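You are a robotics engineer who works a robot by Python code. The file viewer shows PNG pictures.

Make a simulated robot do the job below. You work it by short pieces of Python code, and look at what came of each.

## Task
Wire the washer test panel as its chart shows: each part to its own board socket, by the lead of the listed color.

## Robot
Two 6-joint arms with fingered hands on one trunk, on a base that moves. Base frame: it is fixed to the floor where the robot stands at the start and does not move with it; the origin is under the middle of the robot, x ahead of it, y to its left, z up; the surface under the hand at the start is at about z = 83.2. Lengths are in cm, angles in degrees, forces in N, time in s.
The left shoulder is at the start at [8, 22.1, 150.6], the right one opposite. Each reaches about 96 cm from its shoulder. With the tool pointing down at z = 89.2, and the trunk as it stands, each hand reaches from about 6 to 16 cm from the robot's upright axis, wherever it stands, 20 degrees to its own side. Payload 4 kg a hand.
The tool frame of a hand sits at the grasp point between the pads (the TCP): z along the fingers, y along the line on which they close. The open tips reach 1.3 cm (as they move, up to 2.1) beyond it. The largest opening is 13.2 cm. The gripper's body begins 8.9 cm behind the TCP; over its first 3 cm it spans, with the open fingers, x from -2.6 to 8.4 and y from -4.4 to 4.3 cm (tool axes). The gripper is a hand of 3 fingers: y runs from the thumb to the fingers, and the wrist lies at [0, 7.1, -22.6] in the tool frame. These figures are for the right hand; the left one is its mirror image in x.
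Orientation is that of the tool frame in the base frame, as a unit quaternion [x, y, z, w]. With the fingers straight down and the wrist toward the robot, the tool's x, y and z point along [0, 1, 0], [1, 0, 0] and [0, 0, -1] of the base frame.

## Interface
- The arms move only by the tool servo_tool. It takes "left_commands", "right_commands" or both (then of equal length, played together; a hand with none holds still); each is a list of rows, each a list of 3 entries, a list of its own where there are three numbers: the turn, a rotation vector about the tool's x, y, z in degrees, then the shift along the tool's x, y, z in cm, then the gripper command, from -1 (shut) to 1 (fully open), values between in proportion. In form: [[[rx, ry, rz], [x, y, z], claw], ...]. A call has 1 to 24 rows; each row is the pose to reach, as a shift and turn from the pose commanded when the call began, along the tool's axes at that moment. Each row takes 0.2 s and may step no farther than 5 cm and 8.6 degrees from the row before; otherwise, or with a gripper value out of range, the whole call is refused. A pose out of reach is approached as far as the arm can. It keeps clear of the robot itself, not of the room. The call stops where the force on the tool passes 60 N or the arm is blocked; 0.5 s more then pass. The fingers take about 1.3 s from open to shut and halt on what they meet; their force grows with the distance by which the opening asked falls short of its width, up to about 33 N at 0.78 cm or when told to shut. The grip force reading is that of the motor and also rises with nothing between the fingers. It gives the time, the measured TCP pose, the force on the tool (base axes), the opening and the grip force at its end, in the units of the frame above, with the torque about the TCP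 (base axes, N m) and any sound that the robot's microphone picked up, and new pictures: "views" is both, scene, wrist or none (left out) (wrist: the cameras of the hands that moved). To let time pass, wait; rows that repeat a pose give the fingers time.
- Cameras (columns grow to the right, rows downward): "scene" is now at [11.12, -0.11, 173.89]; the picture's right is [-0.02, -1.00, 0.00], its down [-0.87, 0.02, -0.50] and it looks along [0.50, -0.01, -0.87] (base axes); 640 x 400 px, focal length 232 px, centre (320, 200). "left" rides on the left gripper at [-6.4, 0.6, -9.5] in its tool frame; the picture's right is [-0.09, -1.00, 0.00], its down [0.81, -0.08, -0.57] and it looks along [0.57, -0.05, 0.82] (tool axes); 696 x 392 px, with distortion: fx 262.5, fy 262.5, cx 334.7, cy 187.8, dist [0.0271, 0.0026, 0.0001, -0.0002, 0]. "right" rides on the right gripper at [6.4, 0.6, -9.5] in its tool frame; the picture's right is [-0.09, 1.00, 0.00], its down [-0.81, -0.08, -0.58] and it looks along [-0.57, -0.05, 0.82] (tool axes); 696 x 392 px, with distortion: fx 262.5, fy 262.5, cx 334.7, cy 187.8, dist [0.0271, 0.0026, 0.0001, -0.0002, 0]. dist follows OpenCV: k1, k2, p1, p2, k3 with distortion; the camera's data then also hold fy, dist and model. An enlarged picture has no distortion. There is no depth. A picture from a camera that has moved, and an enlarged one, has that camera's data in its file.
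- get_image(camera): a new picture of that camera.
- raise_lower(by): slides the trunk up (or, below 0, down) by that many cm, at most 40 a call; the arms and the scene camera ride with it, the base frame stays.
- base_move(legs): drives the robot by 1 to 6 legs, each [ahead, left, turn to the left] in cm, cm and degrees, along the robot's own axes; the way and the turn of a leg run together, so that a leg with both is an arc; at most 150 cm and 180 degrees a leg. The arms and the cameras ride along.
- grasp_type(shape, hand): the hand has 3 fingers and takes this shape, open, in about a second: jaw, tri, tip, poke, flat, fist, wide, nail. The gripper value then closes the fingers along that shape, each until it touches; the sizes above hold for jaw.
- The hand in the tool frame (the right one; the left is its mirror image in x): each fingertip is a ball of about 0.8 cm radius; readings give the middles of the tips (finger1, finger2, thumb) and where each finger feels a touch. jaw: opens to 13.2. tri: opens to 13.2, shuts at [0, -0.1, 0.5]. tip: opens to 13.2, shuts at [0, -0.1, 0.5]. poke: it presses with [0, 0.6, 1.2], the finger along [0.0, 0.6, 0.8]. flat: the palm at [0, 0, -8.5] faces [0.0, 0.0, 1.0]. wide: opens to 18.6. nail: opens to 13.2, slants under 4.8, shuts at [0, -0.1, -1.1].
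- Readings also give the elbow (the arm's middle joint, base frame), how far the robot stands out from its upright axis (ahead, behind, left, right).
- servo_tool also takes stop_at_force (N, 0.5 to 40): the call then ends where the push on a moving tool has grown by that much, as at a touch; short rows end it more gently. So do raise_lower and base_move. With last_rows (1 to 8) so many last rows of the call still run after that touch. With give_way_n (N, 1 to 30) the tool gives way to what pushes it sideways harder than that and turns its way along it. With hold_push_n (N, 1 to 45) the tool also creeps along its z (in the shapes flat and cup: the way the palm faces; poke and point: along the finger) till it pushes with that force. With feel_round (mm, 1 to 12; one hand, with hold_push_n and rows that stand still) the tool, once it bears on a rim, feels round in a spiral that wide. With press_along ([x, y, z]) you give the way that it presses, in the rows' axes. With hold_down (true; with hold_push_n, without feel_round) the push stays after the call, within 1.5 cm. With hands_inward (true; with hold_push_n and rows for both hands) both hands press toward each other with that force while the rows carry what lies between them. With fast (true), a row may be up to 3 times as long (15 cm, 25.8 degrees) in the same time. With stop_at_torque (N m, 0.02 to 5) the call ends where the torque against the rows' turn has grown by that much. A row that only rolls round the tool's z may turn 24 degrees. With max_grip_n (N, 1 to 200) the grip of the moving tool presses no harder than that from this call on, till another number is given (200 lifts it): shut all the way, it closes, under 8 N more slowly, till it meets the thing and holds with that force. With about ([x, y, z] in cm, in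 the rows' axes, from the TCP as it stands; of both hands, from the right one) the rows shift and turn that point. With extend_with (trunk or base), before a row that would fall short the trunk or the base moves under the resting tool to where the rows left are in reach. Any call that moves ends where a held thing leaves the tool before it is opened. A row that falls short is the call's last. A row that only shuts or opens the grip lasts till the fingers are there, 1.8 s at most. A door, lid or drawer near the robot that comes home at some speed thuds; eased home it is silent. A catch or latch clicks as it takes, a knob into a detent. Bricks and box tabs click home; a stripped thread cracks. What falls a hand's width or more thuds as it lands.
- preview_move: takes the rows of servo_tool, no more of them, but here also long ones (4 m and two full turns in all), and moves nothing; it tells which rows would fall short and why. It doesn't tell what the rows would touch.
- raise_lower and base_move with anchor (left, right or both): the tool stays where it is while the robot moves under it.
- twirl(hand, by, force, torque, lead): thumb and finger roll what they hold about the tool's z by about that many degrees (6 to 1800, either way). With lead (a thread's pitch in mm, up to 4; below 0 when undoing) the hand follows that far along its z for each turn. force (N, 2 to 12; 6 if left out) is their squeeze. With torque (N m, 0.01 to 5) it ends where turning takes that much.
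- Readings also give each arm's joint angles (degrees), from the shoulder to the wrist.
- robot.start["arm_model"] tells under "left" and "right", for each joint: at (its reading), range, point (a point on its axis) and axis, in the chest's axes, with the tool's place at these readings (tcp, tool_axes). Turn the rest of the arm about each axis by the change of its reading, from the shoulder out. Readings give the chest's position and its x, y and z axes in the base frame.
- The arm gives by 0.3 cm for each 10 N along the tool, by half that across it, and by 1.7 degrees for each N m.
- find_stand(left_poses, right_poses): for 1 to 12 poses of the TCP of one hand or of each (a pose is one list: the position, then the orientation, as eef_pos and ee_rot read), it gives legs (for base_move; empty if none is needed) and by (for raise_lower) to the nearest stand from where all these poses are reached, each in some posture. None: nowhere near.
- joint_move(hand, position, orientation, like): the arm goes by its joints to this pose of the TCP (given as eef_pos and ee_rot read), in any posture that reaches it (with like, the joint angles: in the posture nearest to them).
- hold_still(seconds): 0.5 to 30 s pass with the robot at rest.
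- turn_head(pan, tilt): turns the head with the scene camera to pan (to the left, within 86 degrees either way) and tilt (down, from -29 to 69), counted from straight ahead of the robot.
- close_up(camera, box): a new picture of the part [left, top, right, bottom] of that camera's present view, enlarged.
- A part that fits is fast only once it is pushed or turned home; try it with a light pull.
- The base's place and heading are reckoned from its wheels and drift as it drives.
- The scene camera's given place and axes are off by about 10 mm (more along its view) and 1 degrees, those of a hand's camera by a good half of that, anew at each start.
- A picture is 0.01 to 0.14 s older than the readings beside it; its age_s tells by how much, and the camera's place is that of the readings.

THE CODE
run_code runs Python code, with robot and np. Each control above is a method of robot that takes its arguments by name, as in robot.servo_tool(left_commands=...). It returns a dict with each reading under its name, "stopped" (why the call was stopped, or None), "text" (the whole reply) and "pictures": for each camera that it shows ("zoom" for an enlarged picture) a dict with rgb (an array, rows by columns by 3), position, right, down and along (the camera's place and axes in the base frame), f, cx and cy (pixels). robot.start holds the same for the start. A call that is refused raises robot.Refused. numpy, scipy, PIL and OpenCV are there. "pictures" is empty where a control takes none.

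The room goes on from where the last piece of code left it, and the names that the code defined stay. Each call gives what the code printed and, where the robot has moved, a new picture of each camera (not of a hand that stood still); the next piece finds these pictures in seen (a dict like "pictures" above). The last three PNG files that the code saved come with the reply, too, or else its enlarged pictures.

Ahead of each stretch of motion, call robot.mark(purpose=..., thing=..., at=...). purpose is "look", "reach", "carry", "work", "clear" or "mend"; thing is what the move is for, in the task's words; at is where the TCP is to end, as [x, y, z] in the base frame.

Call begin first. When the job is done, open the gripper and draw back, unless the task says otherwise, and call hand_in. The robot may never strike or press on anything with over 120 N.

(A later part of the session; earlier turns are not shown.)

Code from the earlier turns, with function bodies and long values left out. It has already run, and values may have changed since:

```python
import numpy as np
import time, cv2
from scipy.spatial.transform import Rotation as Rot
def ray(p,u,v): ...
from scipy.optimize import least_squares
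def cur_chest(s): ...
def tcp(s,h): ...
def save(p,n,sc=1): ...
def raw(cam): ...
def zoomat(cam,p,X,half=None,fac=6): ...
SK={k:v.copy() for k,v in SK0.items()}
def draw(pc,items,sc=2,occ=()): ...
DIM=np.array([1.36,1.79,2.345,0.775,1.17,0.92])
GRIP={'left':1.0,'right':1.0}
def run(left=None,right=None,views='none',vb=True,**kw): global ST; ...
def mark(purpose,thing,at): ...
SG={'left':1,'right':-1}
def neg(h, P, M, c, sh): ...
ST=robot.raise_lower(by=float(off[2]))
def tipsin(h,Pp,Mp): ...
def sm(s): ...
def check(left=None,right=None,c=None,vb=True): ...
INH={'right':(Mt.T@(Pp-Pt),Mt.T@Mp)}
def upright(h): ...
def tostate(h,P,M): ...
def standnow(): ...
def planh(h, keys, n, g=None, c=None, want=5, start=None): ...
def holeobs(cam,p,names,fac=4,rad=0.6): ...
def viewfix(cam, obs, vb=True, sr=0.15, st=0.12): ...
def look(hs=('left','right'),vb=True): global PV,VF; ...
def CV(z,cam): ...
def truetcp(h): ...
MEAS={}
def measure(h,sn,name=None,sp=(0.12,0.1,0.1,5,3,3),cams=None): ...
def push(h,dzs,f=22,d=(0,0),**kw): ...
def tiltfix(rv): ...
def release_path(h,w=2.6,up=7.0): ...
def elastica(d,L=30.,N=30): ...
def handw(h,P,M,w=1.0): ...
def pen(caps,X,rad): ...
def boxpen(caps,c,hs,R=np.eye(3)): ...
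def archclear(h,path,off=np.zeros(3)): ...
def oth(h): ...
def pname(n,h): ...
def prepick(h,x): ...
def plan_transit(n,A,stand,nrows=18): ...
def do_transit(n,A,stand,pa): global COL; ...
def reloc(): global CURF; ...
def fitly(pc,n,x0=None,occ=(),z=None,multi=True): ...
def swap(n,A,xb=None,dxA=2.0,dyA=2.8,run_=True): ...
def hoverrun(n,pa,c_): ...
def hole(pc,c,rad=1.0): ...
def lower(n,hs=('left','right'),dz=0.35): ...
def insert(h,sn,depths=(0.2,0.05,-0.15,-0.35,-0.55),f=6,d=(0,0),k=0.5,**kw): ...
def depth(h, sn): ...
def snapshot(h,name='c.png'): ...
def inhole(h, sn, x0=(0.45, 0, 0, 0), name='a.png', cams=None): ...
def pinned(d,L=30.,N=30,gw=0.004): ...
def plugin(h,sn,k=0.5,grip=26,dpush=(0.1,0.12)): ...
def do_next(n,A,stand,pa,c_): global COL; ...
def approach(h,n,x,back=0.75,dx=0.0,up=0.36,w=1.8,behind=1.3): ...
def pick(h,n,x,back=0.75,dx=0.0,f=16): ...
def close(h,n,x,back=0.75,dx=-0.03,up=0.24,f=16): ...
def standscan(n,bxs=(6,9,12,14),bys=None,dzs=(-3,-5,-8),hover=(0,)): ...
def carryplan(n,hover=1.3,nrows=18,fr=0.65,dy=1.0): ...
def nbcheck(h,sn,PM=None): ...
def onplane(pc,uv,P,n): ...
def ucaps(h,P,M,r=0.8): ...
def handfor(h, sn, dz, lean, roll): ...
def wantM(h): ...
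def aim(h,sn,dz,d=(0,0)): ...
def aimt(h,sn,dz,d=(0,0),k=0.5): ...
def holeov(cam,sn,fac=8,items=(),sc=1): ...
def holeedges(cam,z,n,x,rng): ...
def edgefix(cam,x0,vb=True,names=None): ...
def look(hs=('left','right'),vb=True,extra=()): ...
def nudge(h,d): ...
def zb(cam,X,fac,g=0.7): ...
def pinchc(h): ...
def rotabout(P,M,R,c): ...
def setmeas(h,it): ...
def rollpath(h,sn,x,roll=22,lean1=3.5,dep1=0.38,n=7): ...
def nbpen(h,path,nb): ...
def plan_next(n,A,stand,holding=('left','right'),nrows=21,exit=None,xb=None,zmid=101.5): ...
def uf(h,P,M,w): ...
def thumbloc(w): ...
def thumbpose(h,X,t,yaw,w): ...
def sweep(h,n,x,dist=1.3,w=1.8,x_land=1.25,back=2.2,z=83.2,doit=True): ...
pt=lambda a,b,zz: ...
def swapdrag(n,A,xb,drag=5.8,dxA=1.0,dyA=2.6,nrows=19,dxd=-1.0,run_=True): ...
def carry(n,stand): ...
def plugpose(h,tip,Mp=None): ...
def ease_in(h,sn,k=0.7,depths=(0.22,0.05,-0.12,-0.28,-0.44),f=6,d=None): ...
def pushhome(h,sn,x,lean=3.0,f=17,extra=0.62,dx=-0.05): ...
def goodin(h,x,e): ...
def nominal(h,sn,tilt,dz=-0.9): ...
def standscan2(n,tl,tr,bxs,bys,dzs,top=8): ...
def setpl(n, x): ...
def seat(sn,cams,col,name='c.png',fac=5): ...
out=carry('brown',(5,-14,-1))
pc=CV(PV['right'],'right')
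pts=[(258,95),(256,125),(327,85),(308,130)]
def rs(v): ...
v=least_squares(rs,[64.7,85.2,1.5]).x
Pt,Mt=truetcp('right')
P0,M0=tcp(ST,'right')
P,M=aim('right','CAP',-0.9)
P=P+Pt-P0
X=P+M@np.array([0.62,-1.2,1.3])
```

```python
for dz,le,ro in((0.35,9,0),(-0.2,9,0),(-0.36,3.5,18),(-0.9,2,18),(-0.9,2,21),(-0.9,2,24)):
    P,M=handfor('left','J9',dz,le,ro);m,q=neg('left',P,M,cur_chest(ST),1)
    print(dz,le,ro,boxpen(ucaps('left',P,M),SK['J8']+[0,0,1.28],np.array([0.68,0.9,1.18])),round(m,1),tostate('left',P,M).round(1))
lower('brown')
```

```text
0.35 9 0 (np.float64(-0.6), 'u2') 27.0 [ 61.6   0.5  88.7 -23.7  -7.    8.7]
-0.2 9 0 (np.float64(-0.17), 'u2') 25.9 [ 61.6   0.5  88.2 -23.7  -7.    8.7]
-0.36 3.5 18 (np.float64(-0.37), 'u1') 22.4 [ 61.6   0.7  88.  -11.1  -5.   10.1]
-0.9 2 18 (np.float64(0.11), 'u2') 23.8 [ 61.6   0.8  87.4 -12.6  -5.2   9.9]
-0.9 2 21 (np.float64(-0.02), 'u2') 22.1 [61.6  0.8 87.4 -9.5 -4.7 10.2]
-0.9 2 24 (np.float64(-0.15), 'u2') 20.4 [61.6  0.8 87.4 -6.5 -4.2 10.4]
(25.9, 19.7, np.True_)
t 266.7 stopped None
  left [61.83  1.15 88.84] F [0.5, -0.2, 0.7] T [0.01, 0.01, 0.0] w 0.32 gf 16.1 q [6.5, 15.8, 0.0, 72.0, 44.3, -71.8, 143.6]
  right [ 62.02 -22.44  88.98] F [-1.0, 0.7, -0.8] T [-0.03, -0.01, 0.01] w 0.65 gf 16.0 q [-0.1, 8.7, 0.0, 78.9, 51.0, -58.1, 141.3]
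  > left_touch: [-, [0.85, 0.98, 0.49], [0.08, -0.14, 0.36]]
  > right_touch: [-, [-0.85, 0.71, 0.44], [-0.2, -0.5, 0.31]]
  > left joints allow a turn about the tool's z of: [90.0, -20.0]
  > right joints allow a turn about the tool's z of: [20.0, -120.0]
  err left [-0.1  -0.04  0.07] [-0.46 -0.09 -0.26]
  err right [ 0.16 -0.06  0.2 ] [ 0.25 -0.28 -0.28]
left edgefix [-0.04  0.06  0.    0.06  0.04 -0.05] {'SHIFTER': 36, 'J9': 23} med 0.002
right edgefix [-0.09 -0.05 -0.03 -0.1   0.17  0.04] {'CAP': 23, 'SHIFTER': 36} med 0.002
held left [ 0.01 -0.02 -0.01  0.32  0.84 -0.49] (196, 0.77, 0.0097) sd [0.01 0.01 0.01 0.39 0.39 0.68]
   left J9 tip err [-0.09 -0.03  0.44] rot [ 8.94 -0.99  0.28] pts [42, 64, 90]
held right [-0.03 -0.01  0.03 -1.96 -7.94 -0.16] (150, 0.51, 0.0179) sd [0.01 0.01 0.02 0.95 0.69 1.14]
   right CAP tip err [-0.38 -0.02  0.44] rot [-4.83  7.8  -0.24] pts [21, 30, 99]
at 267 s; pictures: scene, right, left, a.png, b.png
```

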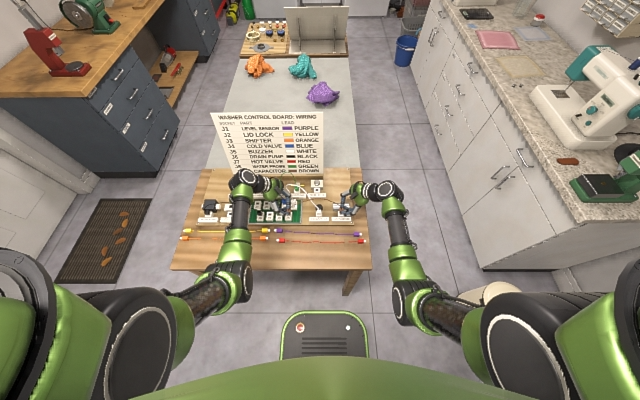

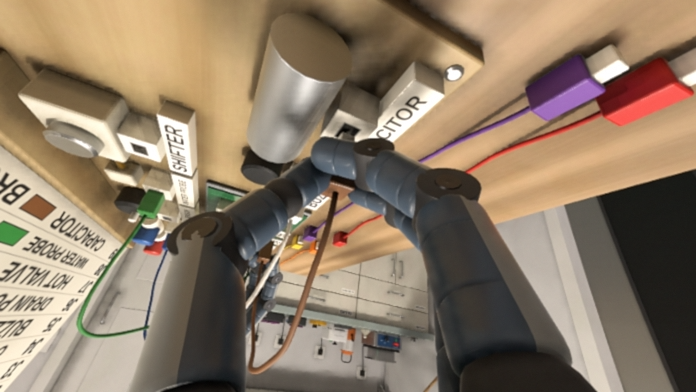

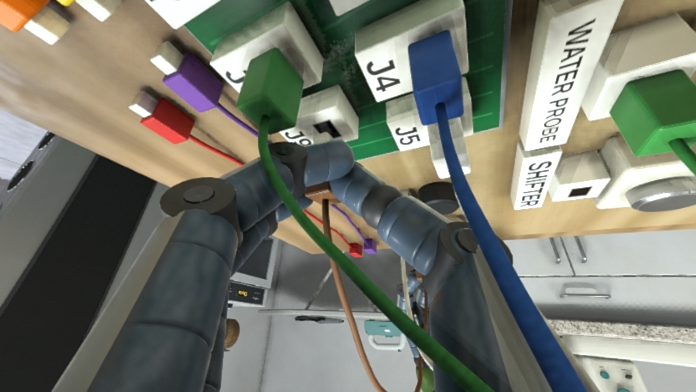

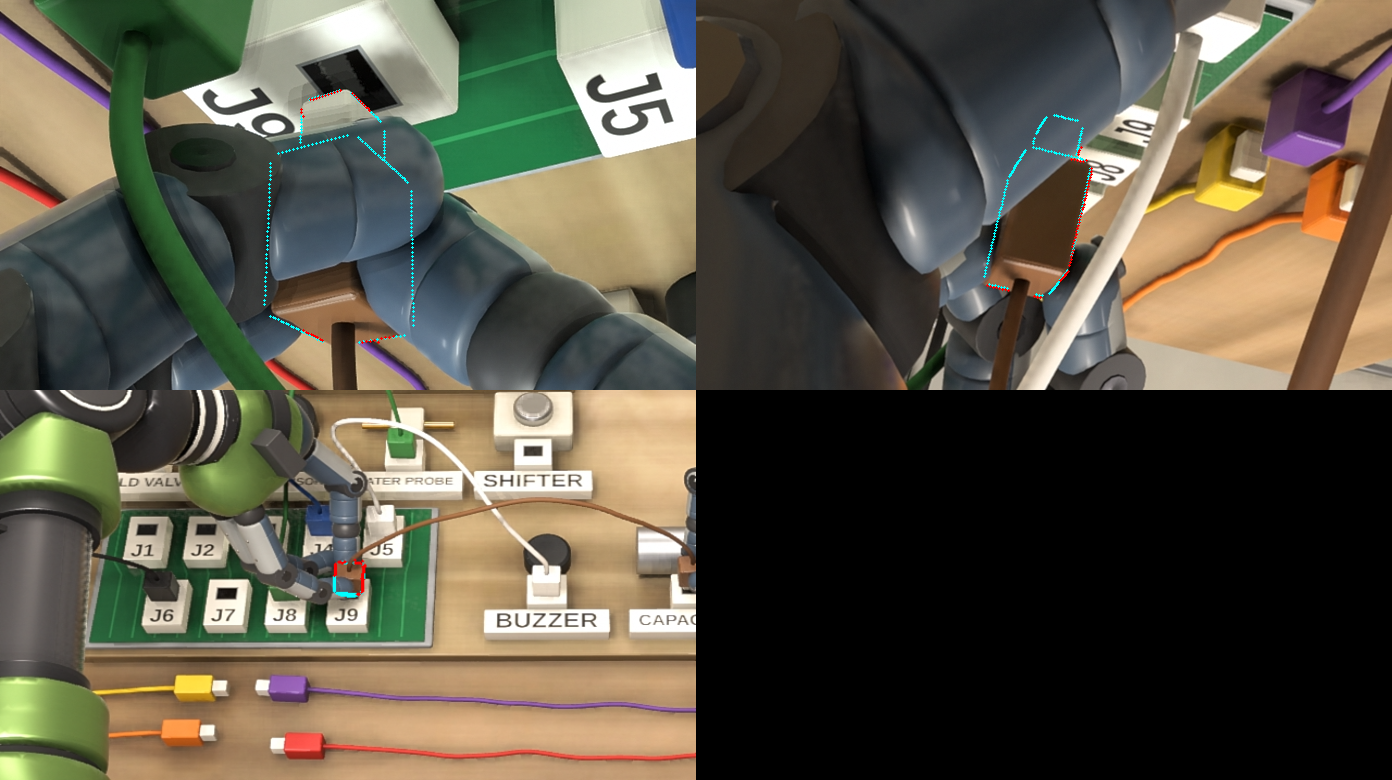

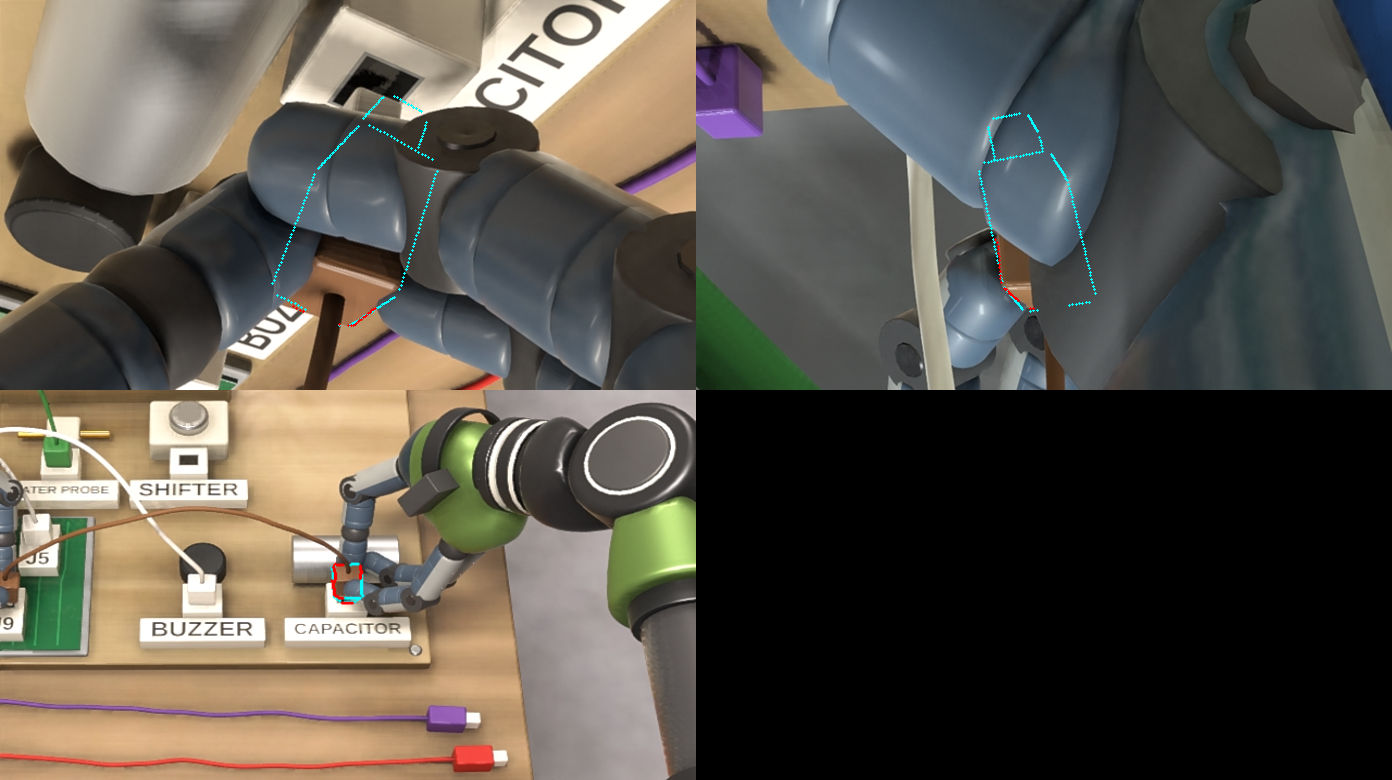

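```python
def undo(h,x):
    Pp,Mp=MEAS[h];c=np.array([0,0,-0.55]);M0=Mp@Rot.from_rotvec(np.radians(x[3:])).as_matrix().T;P0=Pp+Mp@c-M0@(np.array(x[:3])+c);setmeas(h,(P0,M0))
undo('right',[-0.03,-0.01,0.03,-1.96,-7.94,-0.16]);depth('right','CAP')
x,it,e=ease_in('left','J9',depths=(0.22,0.05,-0.12,-0.26,-0.38),f=5,d=(0,0))
```

```text
by hand: tip [0.02 0.06 0.44] rot [-2.88 -0.15 -0.2 ]
t 268.5 stopped stopped in row 5 (left hand): the force on the tool changed by as much as was asked; the commanded pose now lies on the row's line, as far along as the tool got
  left [61.99  1.36 88.2 ] F [0.2, -0.9, 1.4] T [0.02, 0.0, 0.03] w 0.33 gf 16.3 q [6.6, 16.8, 0.0, 69.5, 44.4, -71.2, 142.9]
  > left_touch: [[-1.93, 2.07, -0.57], [0.93, 1.12, 0.52], [0.14, -0.16, 0.26]]
  > right_touch: [-, [-0.89, 0.69, 0.35], [-0.24, -0.46, 0.31]]
  > left joints allow a turn about the tool's z of: [80.0, -20.0]
  > stopped in row 5 (left hand): the force on the tool changed by as much as was asked; the commanded pose now lies on the row's line, as far along as the tool got
  err left [0.09 0.2  0.2 ] [-0.03  0.11  0.07]
  by hand: tip [ 0.04  0.1  -0.19] rot [ 8.99 -0.21  0.17]
inhole J9 [ 0.15  7.77  1.19  1.58 -0.03 -0.01] (191, 0.64, 0.0145)
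[[ 1.55 -1.37 -0.06]
 [-1.1  -0.32 -0.74]
 [ 1.54 -0.07 -0.67]]
at 269 s; pictures: scene, left, a.png
```

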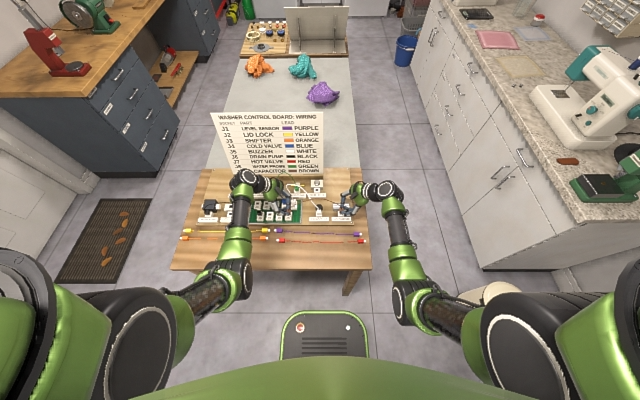

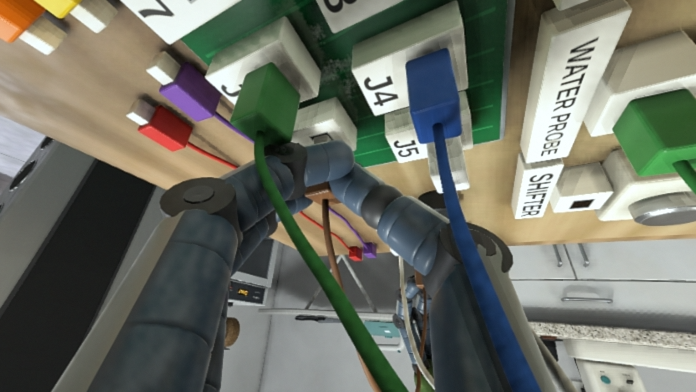

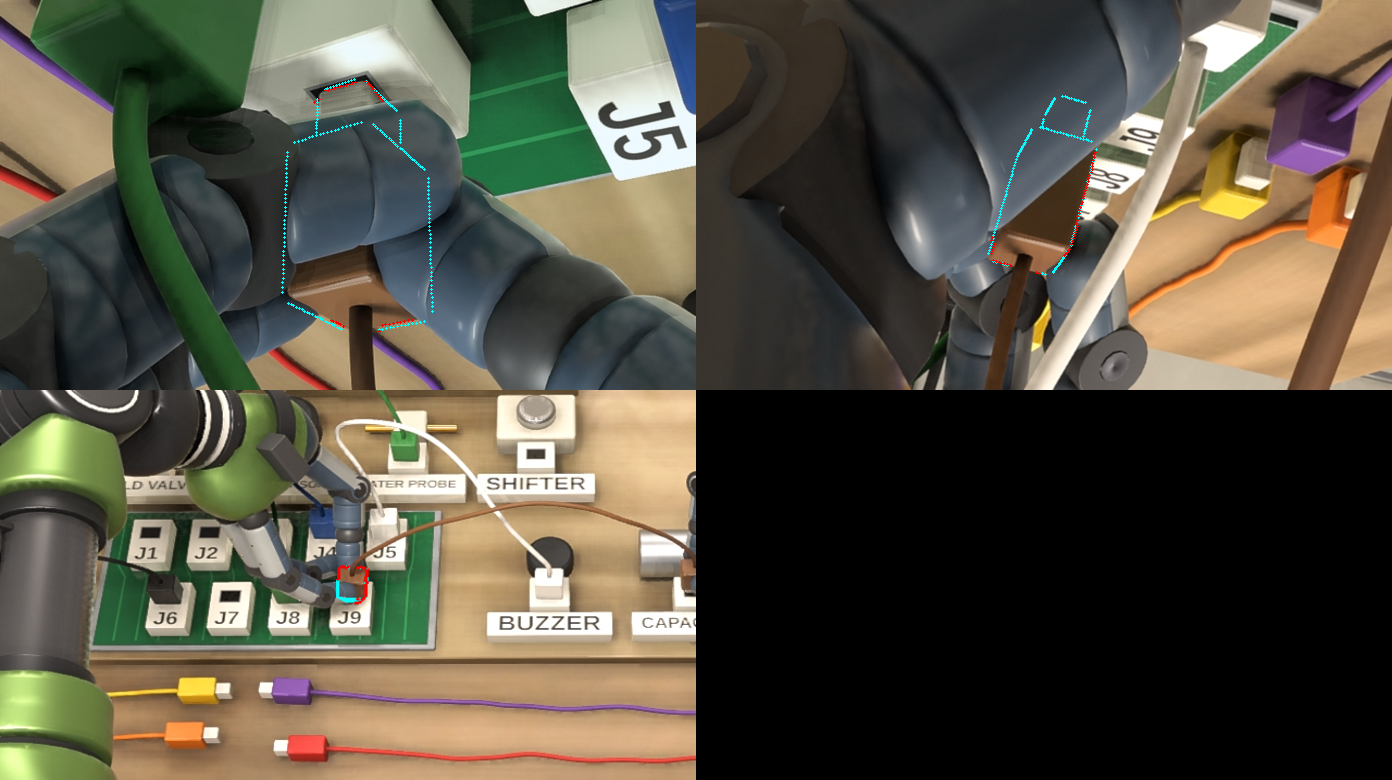

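```python
def knuck(h,P,M,nb,top=2.36,yk=1.70):
    s=1 if h=='right' else -1;a=np.linspace(0,2*np.pi,48);X=np.concatenate([np.c_[np.full(48,s*xx),yk+0.8*np.cos(a),-1.0+0.8*np.sin(a)] for xx in(2.04,1.7,1.3)])
    X=P+X@M.T-(SK[nb]+[0,0,top/2]);q=np.abs(X)-np.array([0.68,0.9,top/2])+0.12;d=np.linalg.norm(np.maximum(q,0),axis=1)+np.minimum(q.max(1),0)-0.12
    return round(float(d.min()),2)
def rollpath(h,sn,x,roll=22,lean1=3.5,dep1=0.36,n=7,s0=0.1,s1=0.8):
    Pt,Mt=truetcp(h);P0,M0=tcp(ST,h);le0=SG[h]*x[1];path=[]
    for s in np.linspace(0,1,n+1)[1:]:
        a=np.clip((s-s0)/(s1-s0),0,1);P,M=handfor(h,sn,-(x[0]+(dep1-x[0])*a),le0+(lean1-le0)*a,roll*s);path.append((P+P0-Pt,M@Mt.T@M0,GRIP[h]))
    return path
def kpen(h,path,nb,top=2.36):
    Pt,Mt=truetcp(h);P0,M0=tcp(ST,h);return [knuck(h,P+Pt-P0,M,nb,top) for P,M,g in path]
h='left';setmeas(h,it);print('now',knuck(h,*truetcp(h),'J8',2.48))
for roll in(22,26):
    path=rollpath(h,'J9',x,roll=roll);P,M,_=path[-1]
    print(kpen(h,path,'J8',2.48),'home',kpen(h,[(P+[0,0,-z],M,0) for z in(0.55,0.75)],'J8',2.48),check(left=path,vb=False),[(p[0]-tcp(ST,h)[0]).round(2) for p in path])
```

```text
now -0.15
[-0.09, -0.06, -0.02, 0.02, 0.06, 0.16, 0.32] home [-0.11, -0.2] (21.6, 18.7, np.True_) [array([-0.01, -0.02,  0.03]), array([-0.01,  0.02,  0.  ]), array([-0.01,  0.05, -0.02]), array([-0.01,  0.09, -0.05]), array([-0.01,  0.12, -0.07]), array([-0.01,  0.13, -0.08]), array([-0.01,  0.12, -0.06])]
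[-0.06, -0.01, 0.05, 0.12, 0.2, 0.33, 0.52] home [0.05, -0.08] (19.5, 18.5, np.True_) [array([-0.01, -0.02,  0.03]), array([-0.01,  0.01,  0.01]), array([-0.01,  0.05, -0.01]), array([-0.01,  0.08, -0.03]), array([-0.01,  0.11, -0.05]), array([-0.01,  0.12, -0.06]), array([-0.01,  0.1 , -0.03])]
at 269 s; pictures: none, as the robot has not moved
```

```python
h='left';path=rollpath(h,'J9',x,roll=26,lean1=2.0,dep1=0.4)
mark('work','brown lead',path[-1][0]);r=run(left=path,stop_at_force=8)
look(vb=False);x,it=inhole(h,'J9',(0.3,4.5,0,0));print(tipsin(h,*it[:2]),knuck(h,*truetcp(h),'J8',2.48))
```

```text
t 270.6 stopped None
  left [61.98  1.34 88.2 ] F [0.6, -2.6, 2.1] T [-0.12, 0.04, 0.0] w 0.33 gf 15.5 q [-2.5, 15.7, 0.0, 76.0, 21.6, -70.4, 151.8]
  > left_touch: [-, [0.93, 1.12, 0.51], [0.13, -0.24, 0.28]]
  > right_touch: [-, [-0.93, 0.75, 0.45], [-0.17, -0.48, 0.32]]
  > left joints allow a turn about the tool's z of: [110.0, -10.0]
  err left [-0.11 -0.03 -0.  ] [-0.2   0.14 -0.1 ]
inhole J9 [ 0.47  7.46 -0.18  0.71 -0.01  0.05] (159, 0.48, 0.0219)
[[ 1.6  -1.59 -0.48]
 [-1.07 -0.4  -0.76]
 [ 1.58 -0.15 -0.6 ]] 0.38
at 271 s; pictures: scene, left, a.png
```

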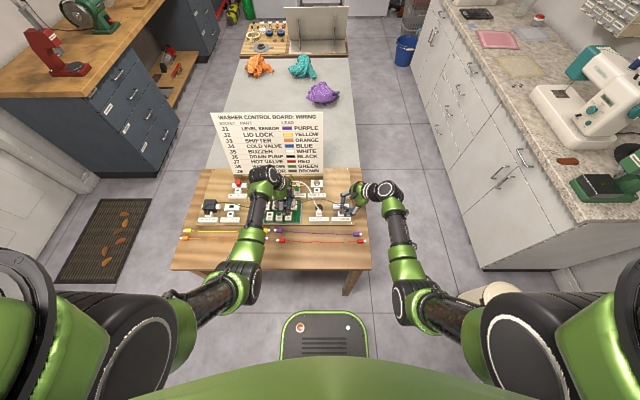

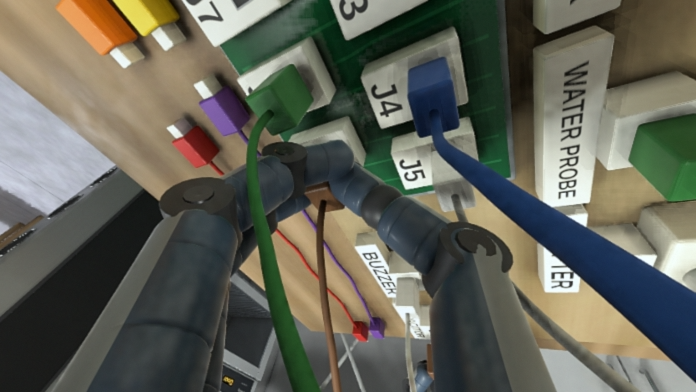

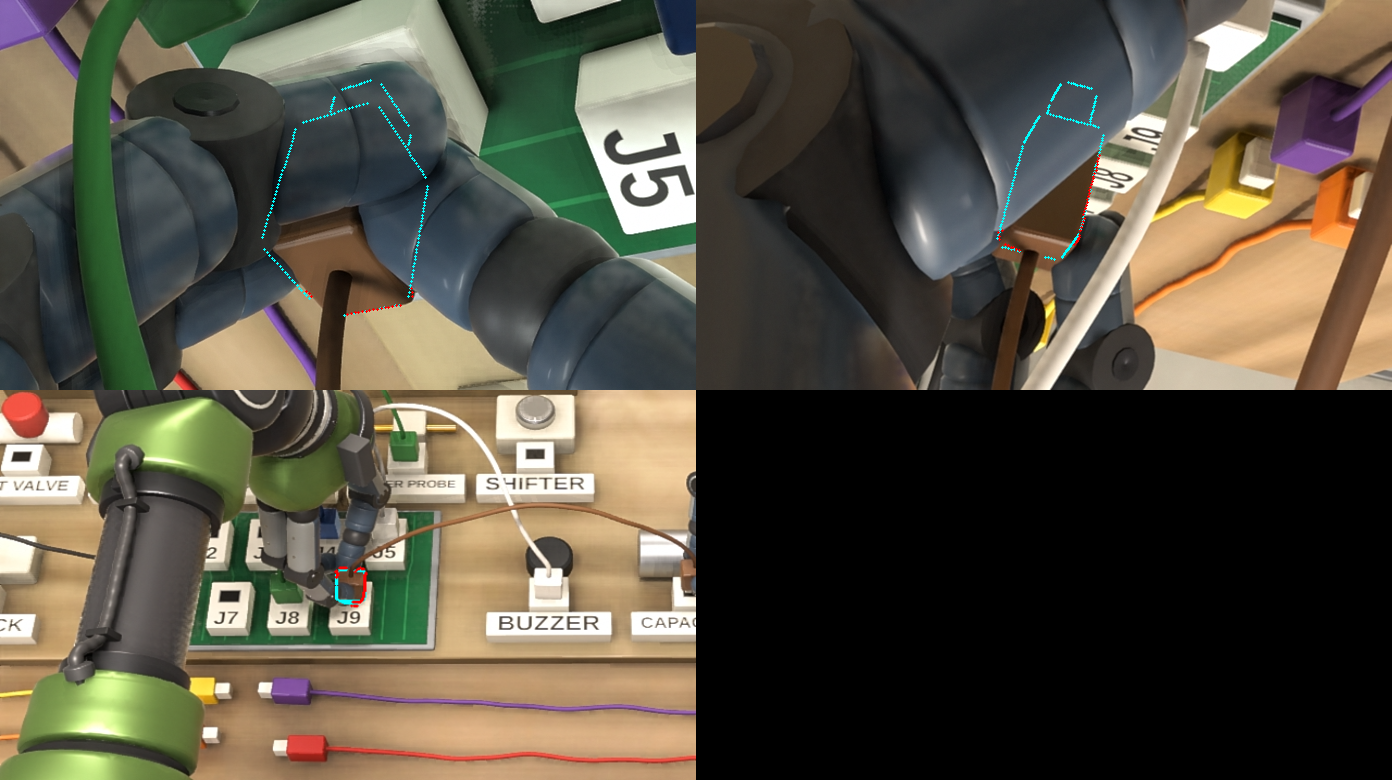

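```python
h='left';P,M=tcp(ST,h)
path=[(P+np.array(d),M,GRIP[h]) for d in([0.0,0.08,0.0],[0.0,0.14,-0.08],[0.0,0.14,-0.22])]
mark('work','brown lead',path[-1][0]);r=run(left=path,stop_at_force=7,max_grip_n=26);look(vb=True);x,it=inhole(h,'J9',(0.33,3.5,0,0));print(tipsin(h,*it[:2]),knuck(h,*truetcp(h),'J8',2.48))
save(zb('scene',SK['J9']+[0,1.5,1],20),'b.png',1.5)
```

```text
t 271.6 stopped None
  left [62.1   1.37 88.23] F [-0.2, -2.6, 5.8] T [-0.09, 0.04, 0.02] w 0.34 gf 25.8 q [-2.3, 15.8, 0.0, 75.7, 21.7, -70.3, 151.6]
  > left_touch: [-, [0.91, 1.17, 0.58], [0.03, -0.08, 0.29]]
  > right_touch: [-, [-0.9, 0.74, 0.41], [-0.2, -0.42, 0.3]]
  > left joints allow a turn about the tool's z of: [100.0, -10.0]
  err left [-0.   -0.04  0.32] [-0.1  -0.01 -0.06]
right edgefix [-0.02 -0.01 -0.01 -0.1   0.01  0.06] {'CAP': 22, 'SHIFTER': 36} med 0.002
inhole J9 [ 0.38  4.17  1.62 -1.5  -0.01  0.02] (158, 0.47, 0.0248)
[[ 1.56 -1.67 -0.52]
 [-1.12 -0.35 -0.67]
 [ 1.45 -0.39 -0.62]] 0.36
at 272 s; pictures: scene, a.png, b.png
```

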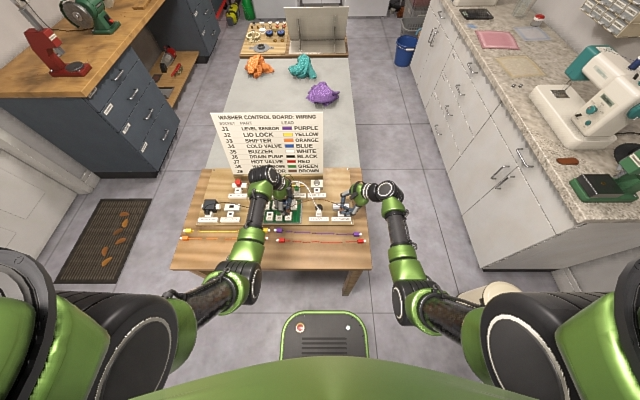

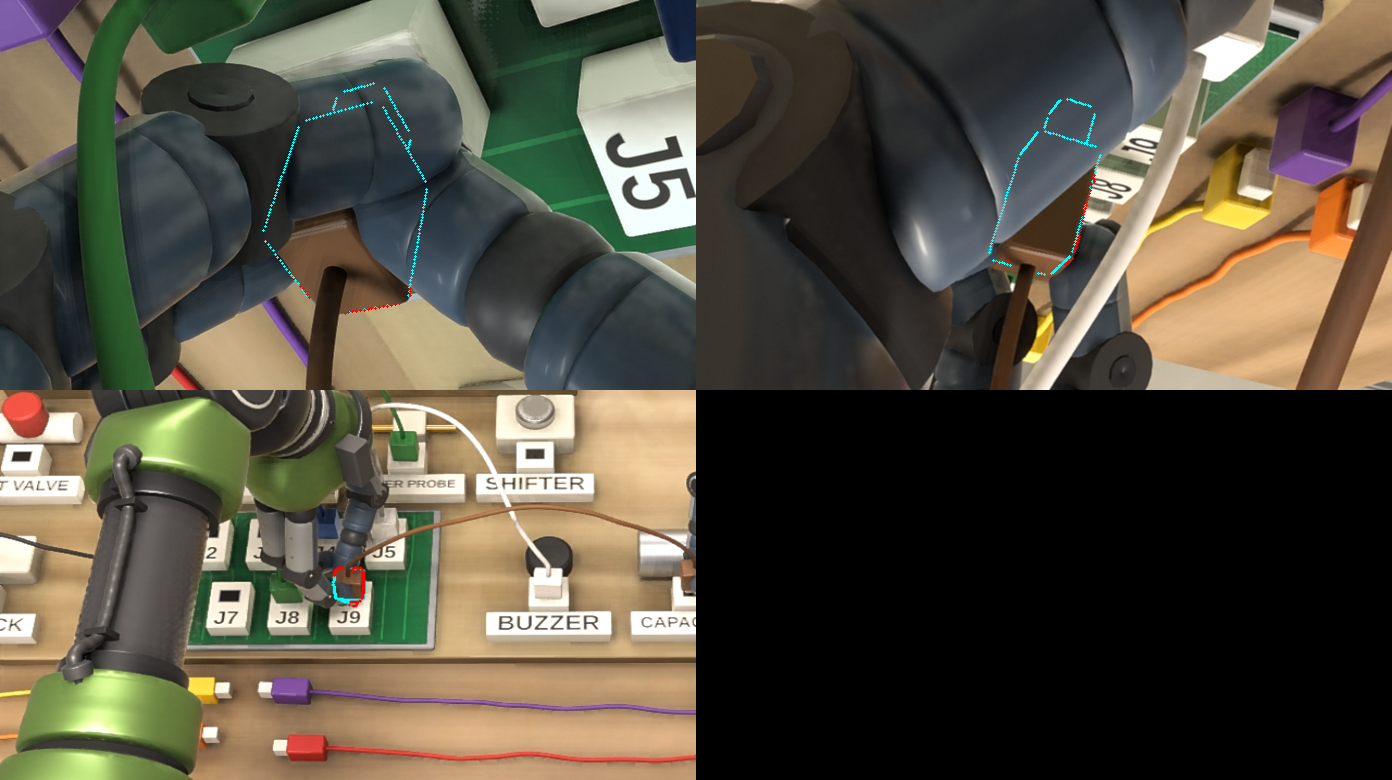

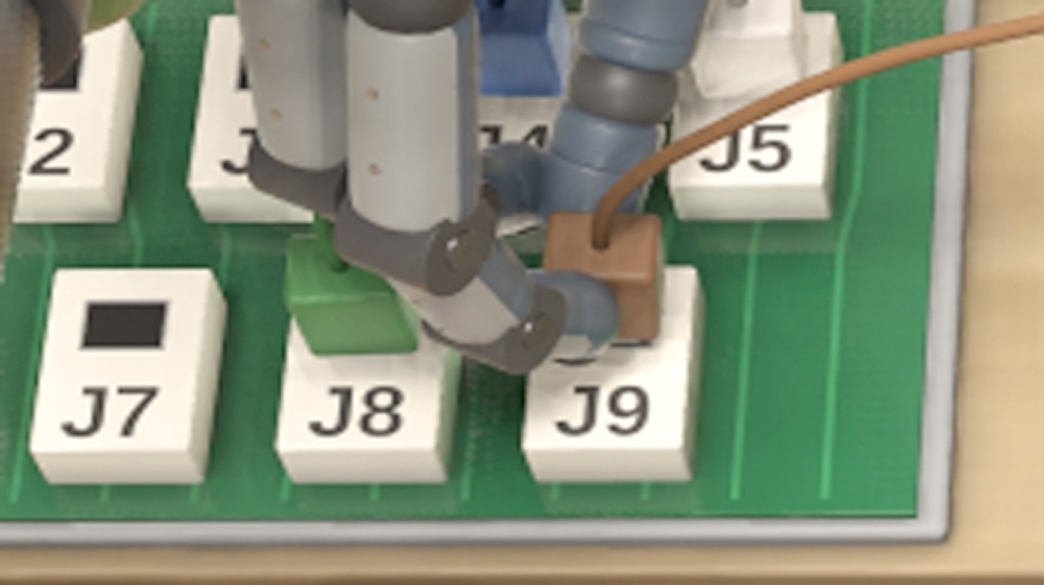

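```python
def inh_item(h,sn,x):
    M=Rot.from_rotvec(np.radians(x[1:4])).as_matrix()@upright(h);return SK[sn]+[0,0,-x[0]/2]+M[:,2]*(x[0]/2-2.1),M,DIM
def ov(cam,X,fac,items,g=0.7):
    pc=CV(zoomat(cam,PV[cam],X,fac=fac),cam);pc=dict(pc);pc['rgb']=(255*(pc['rgb']/255.)**g).astype(np.uint8);return cv2.resize(draw(pc,items,1,()),(696,420))
X=SK['J9']+[0,0,1.7];ims=[]
for le in(3,8):
    itx=inh_item('left','J9',[0.3,le,0,0]);ims.append(np.concatenate([ov('scene',X,32,[itx]),ov('right',X,12,[itx])],1))
save(np.concatenate(ims,0),'a.png');print(VF)
```

```text
{'left': array([0., 0., 0., 0., 0., 0.]), 'right': array([-0.02, -0.01, -0.01, -0.1 ,  0.01,  0.06]), 'scene': array([ 0.  , -0.01, -0.05, -0.  ,  0.  ,  0.  ])}
at 272 s; pictures: a.png
```

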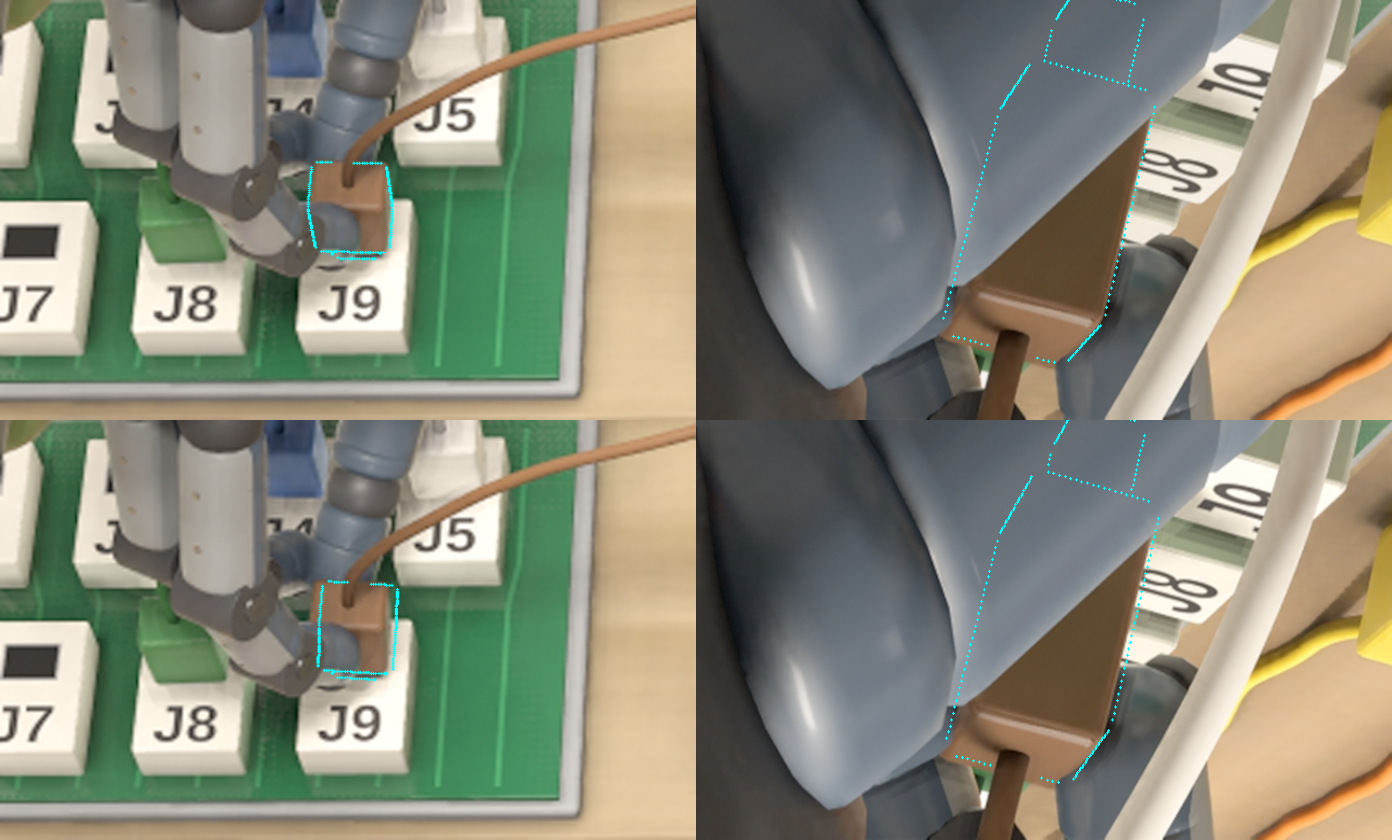

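```python
ok,x,it=pushhome('left','J9',np.array([0.3,3,0.5,0]),f=25,extra=0.68);print(ok)
```

```text
push d [-0.06 -0.02] 1.12
t 273.3 stopped None
  left [62.05  1.48 87.2 ] F [-0.8, 0.7, 13.8] T [-0.07, 0.15, -0.01] w 0.53 gf 28.4 q [-2.3, 16.1, 0.0, 73.8, 21.9, -68.8, 150.9]
  > left_touch: [[-1.81, 2.0, -0.62], [0.88, 1.34, 0.5], [0.0, -0.19, 0.17]]
  > right_touch: [-, [-0.83, 0.67, 0.4], [-0.15, -0.47, 0.32]]
  > left joints allow a turn about the tool's z of: [100.0, -10.0]
  > heard: snap
  err left [-0.03  0.12  0.18] [ 0.02 -0.07  0.06]
inhole J9 [ 0.91  0.74 -0.47 -0.99  0.    0.02] (152, 0.73, 0.008)
[[ 1.65 -1.54 -0.24]
 [-1.1  -0.29 -0.51]
 [ 1.4  -0.33 -0.56]]
True
at 273 s; pictures: scene, left, a.png
```

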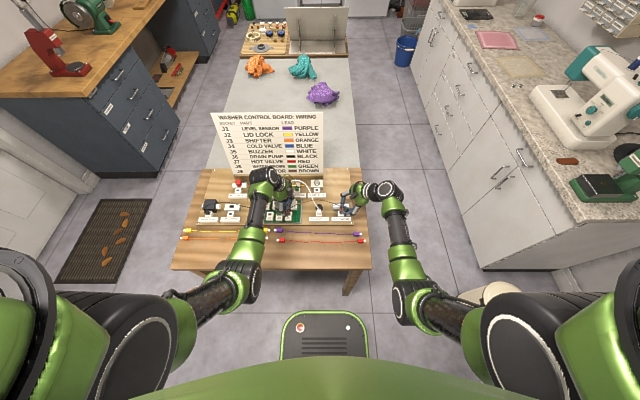

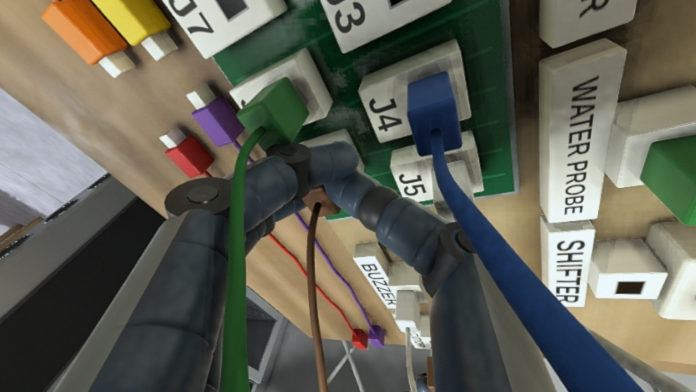

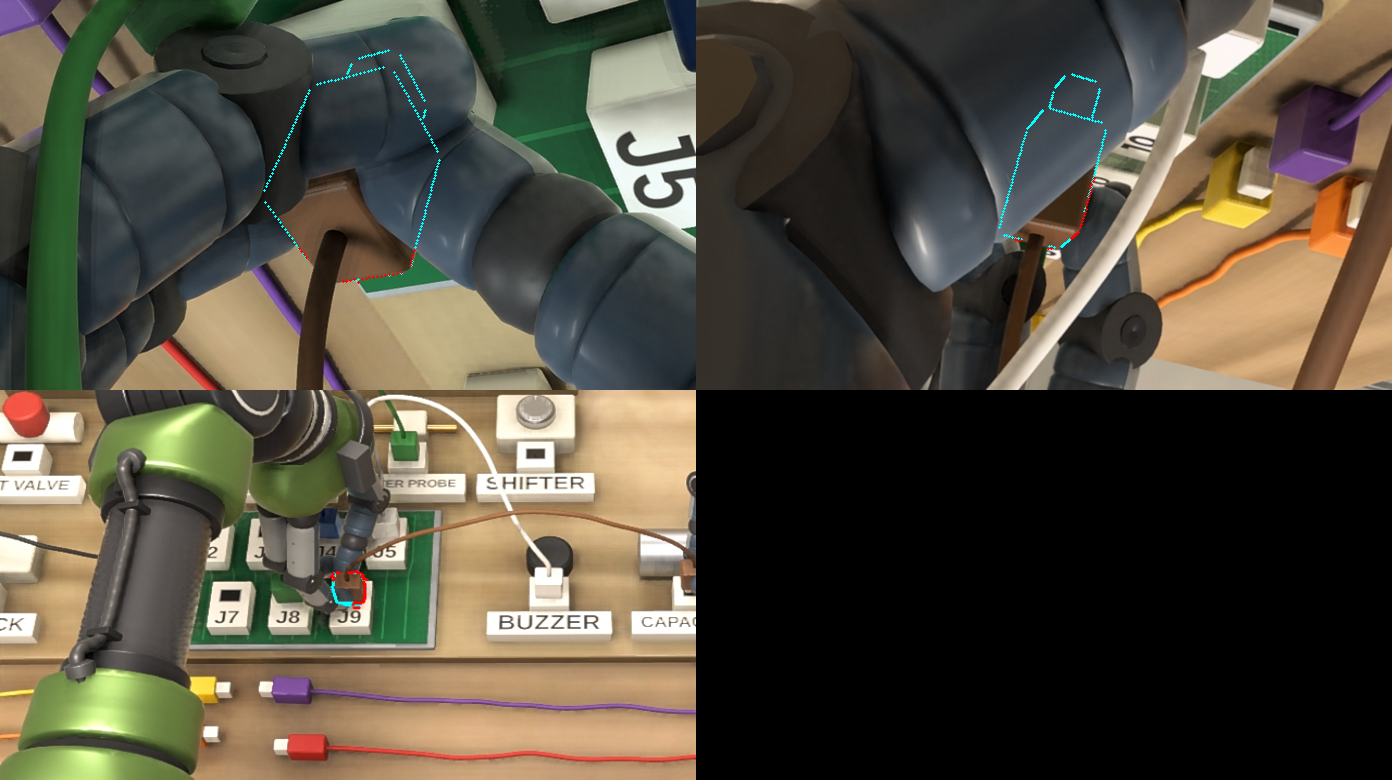

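```python
look();print(INH['right'][0]);depth('right','CAP');measure('right','CAP',sp=(0.08,0.08,0.08,2,1.2,1.2),cams=('right','scene'))
save(np.concatenate([holeov('right','CAP',8,[(*MEAS['right'],DIM)]),holeov('scene','CAP',26,[(*MEAS['right'],DIM)])],1),'a.png')
seat('J8',('left','scene'),'green',name='c.png',fac=3)
```

```text
left edgefix [-0.04 -0.04  0.04 -0.07  0.05  0.03] {'SHIFTER': 36} med 0.006
right edgefix [-0.02 -0.01 -0.02 -0.1   0.01  0.06] {'CAP': 23, 'SHIFTER': 36} med 0.002
[-0.44  0.16  1.24]
  by hand: tip [-0.09  0.05  0.43] rot [-2.89 -0.33 -0.23]
held right [ 0.04  0.02 -0.05 -1.74  0.96 -0.15] (122, 0.64, 0.0141) sd [0.01 0.01 0.01 0.66 0.48 0.83]
   right CAP tip err [-0.01 -0.05  0.48] rot [-4.63 -1.28 -0.06] pts [37, 85]
J8 [ 0.8  -0.45 -1.76  2.61  0.01  0.03] (164, 0.63, 0.009)
at 273 s; pictures: b.png, a.png, c.png
```

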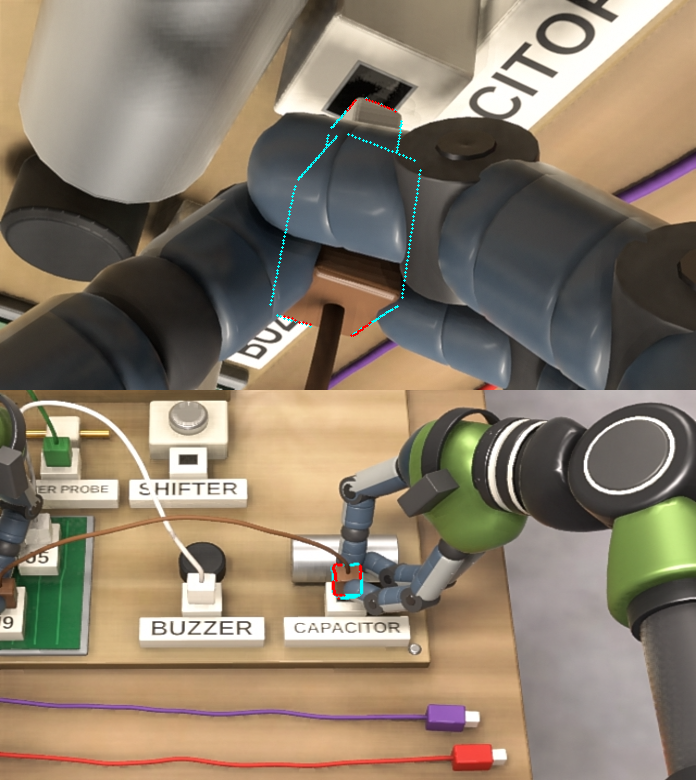

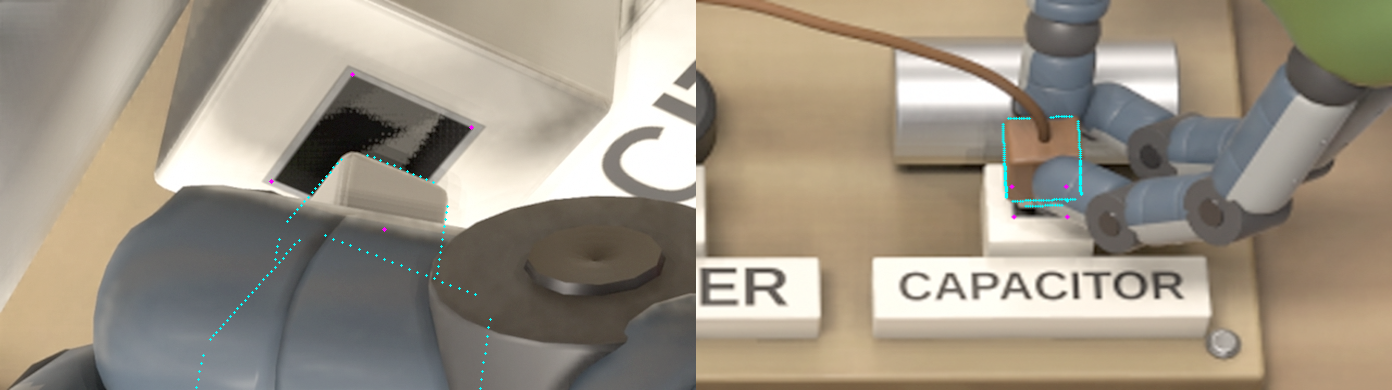

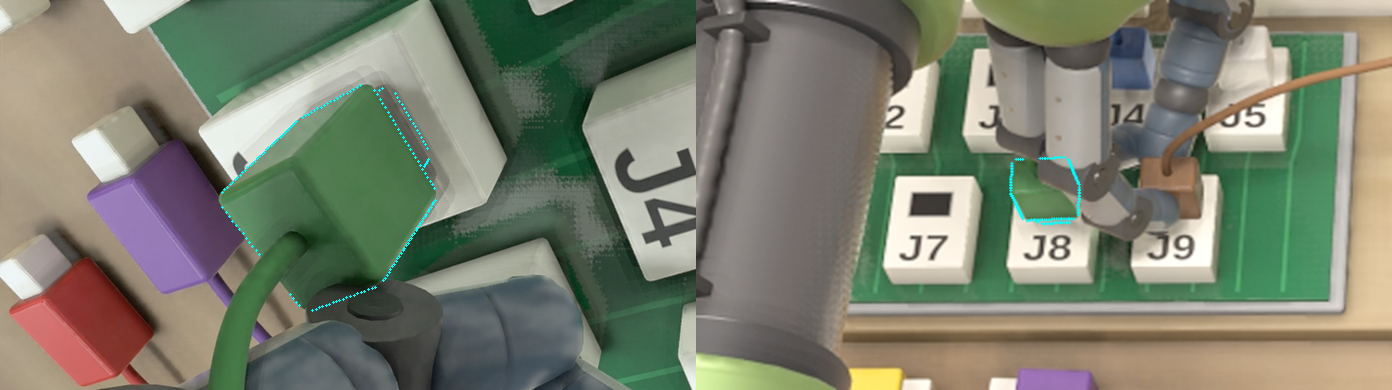

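```python
def goodin(h,x,e): 
    F=np.array(ST[h+'_contact_force']);return x[0]>0.16 and abs(x[2])<4.5 and -1.5<SG[h]*x[1]<7 and np.hypot(*F[:2])<3.5
x,it,e=ease_in('right','CAP',k=0.5,depths=(0.25,0.05,-0.12,-0.28,-0.46))
if goodin('right',x,e): print(pushhome('right','CAP',x,f=25)[0])
```

```text
t 274.7 stopped None
  right [ 61.86 -22.51  88.08] F [-1.0, 0.1, 4.0] T [0.01, 0.01, -0.01] w 0.66 gf 15.9 q [0.3, 9.5, 0.0, 76.2, 52.5, -57.7, 139.8]
  > left_touch: [[-1.76, 2.03, -0.61], [0.84, 1.3, 0.47], [-0.04, 0.02, 0.1]]
  > right_touch: [-, [-0.89, 0.7, 0.36], [-0.21, -0.48, 0.33]]
  > right joints allow a turn about the tool's z of: [20.0, -320.0]
  err right [ 0.09 -0.12  0.04] [ 0.   -0.09  0.05]
  by hand: tip [ 0.01 -0.25 -0.2 ] rot [-3.92 -0.62  0.07]
inhole CAP [ 0.23 -1.79 -0.06  0.28 -0.02 -0.02] (180, 0.59, 0.0141)
[[ 1.37  1.72 -0.22]
 [-1.07  0.52 -0.81]
 [ 1.43  0.35 -0.8 ]]
  push d [-0.06  0.01] 1.21
t 276.4 stopped None
  right [ 62.05 -22.64  87.36] F [-1.9, -1.8, 13.7] T [0.05, 0.06, 0.0] w 0.64 gf 28.0 q [0.4, 10.0, 0.0, 74.1, 53.6, -56.7, 138.2]
  > left_touch: [-, [0.88, 1.31, 0.51], [-0.13, -0.06, 0.22]]
  > right_touch: [-, [-0.86, 0.78, 0.37], [-0.07, -0.54, 0.12]]
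  > right joints allow a turn about the tool's z of: [20.0, -320.0]
  > heard: snap
  err right [ 0.13 -0.1   0.31] [ 0.26 -0.03  0.03]
inhole CAP [ 0.88  3.75 -0.19  1.48 -0.02  0.02] (180, 0.69, 0.0136)
[[ 1.43  1.51 -0.33]
 [-1.2   0.26 -0.68]
 [ 1.26  0.3  -0.65]]
True
at 276 s; pictures: scene, right, b.png
```

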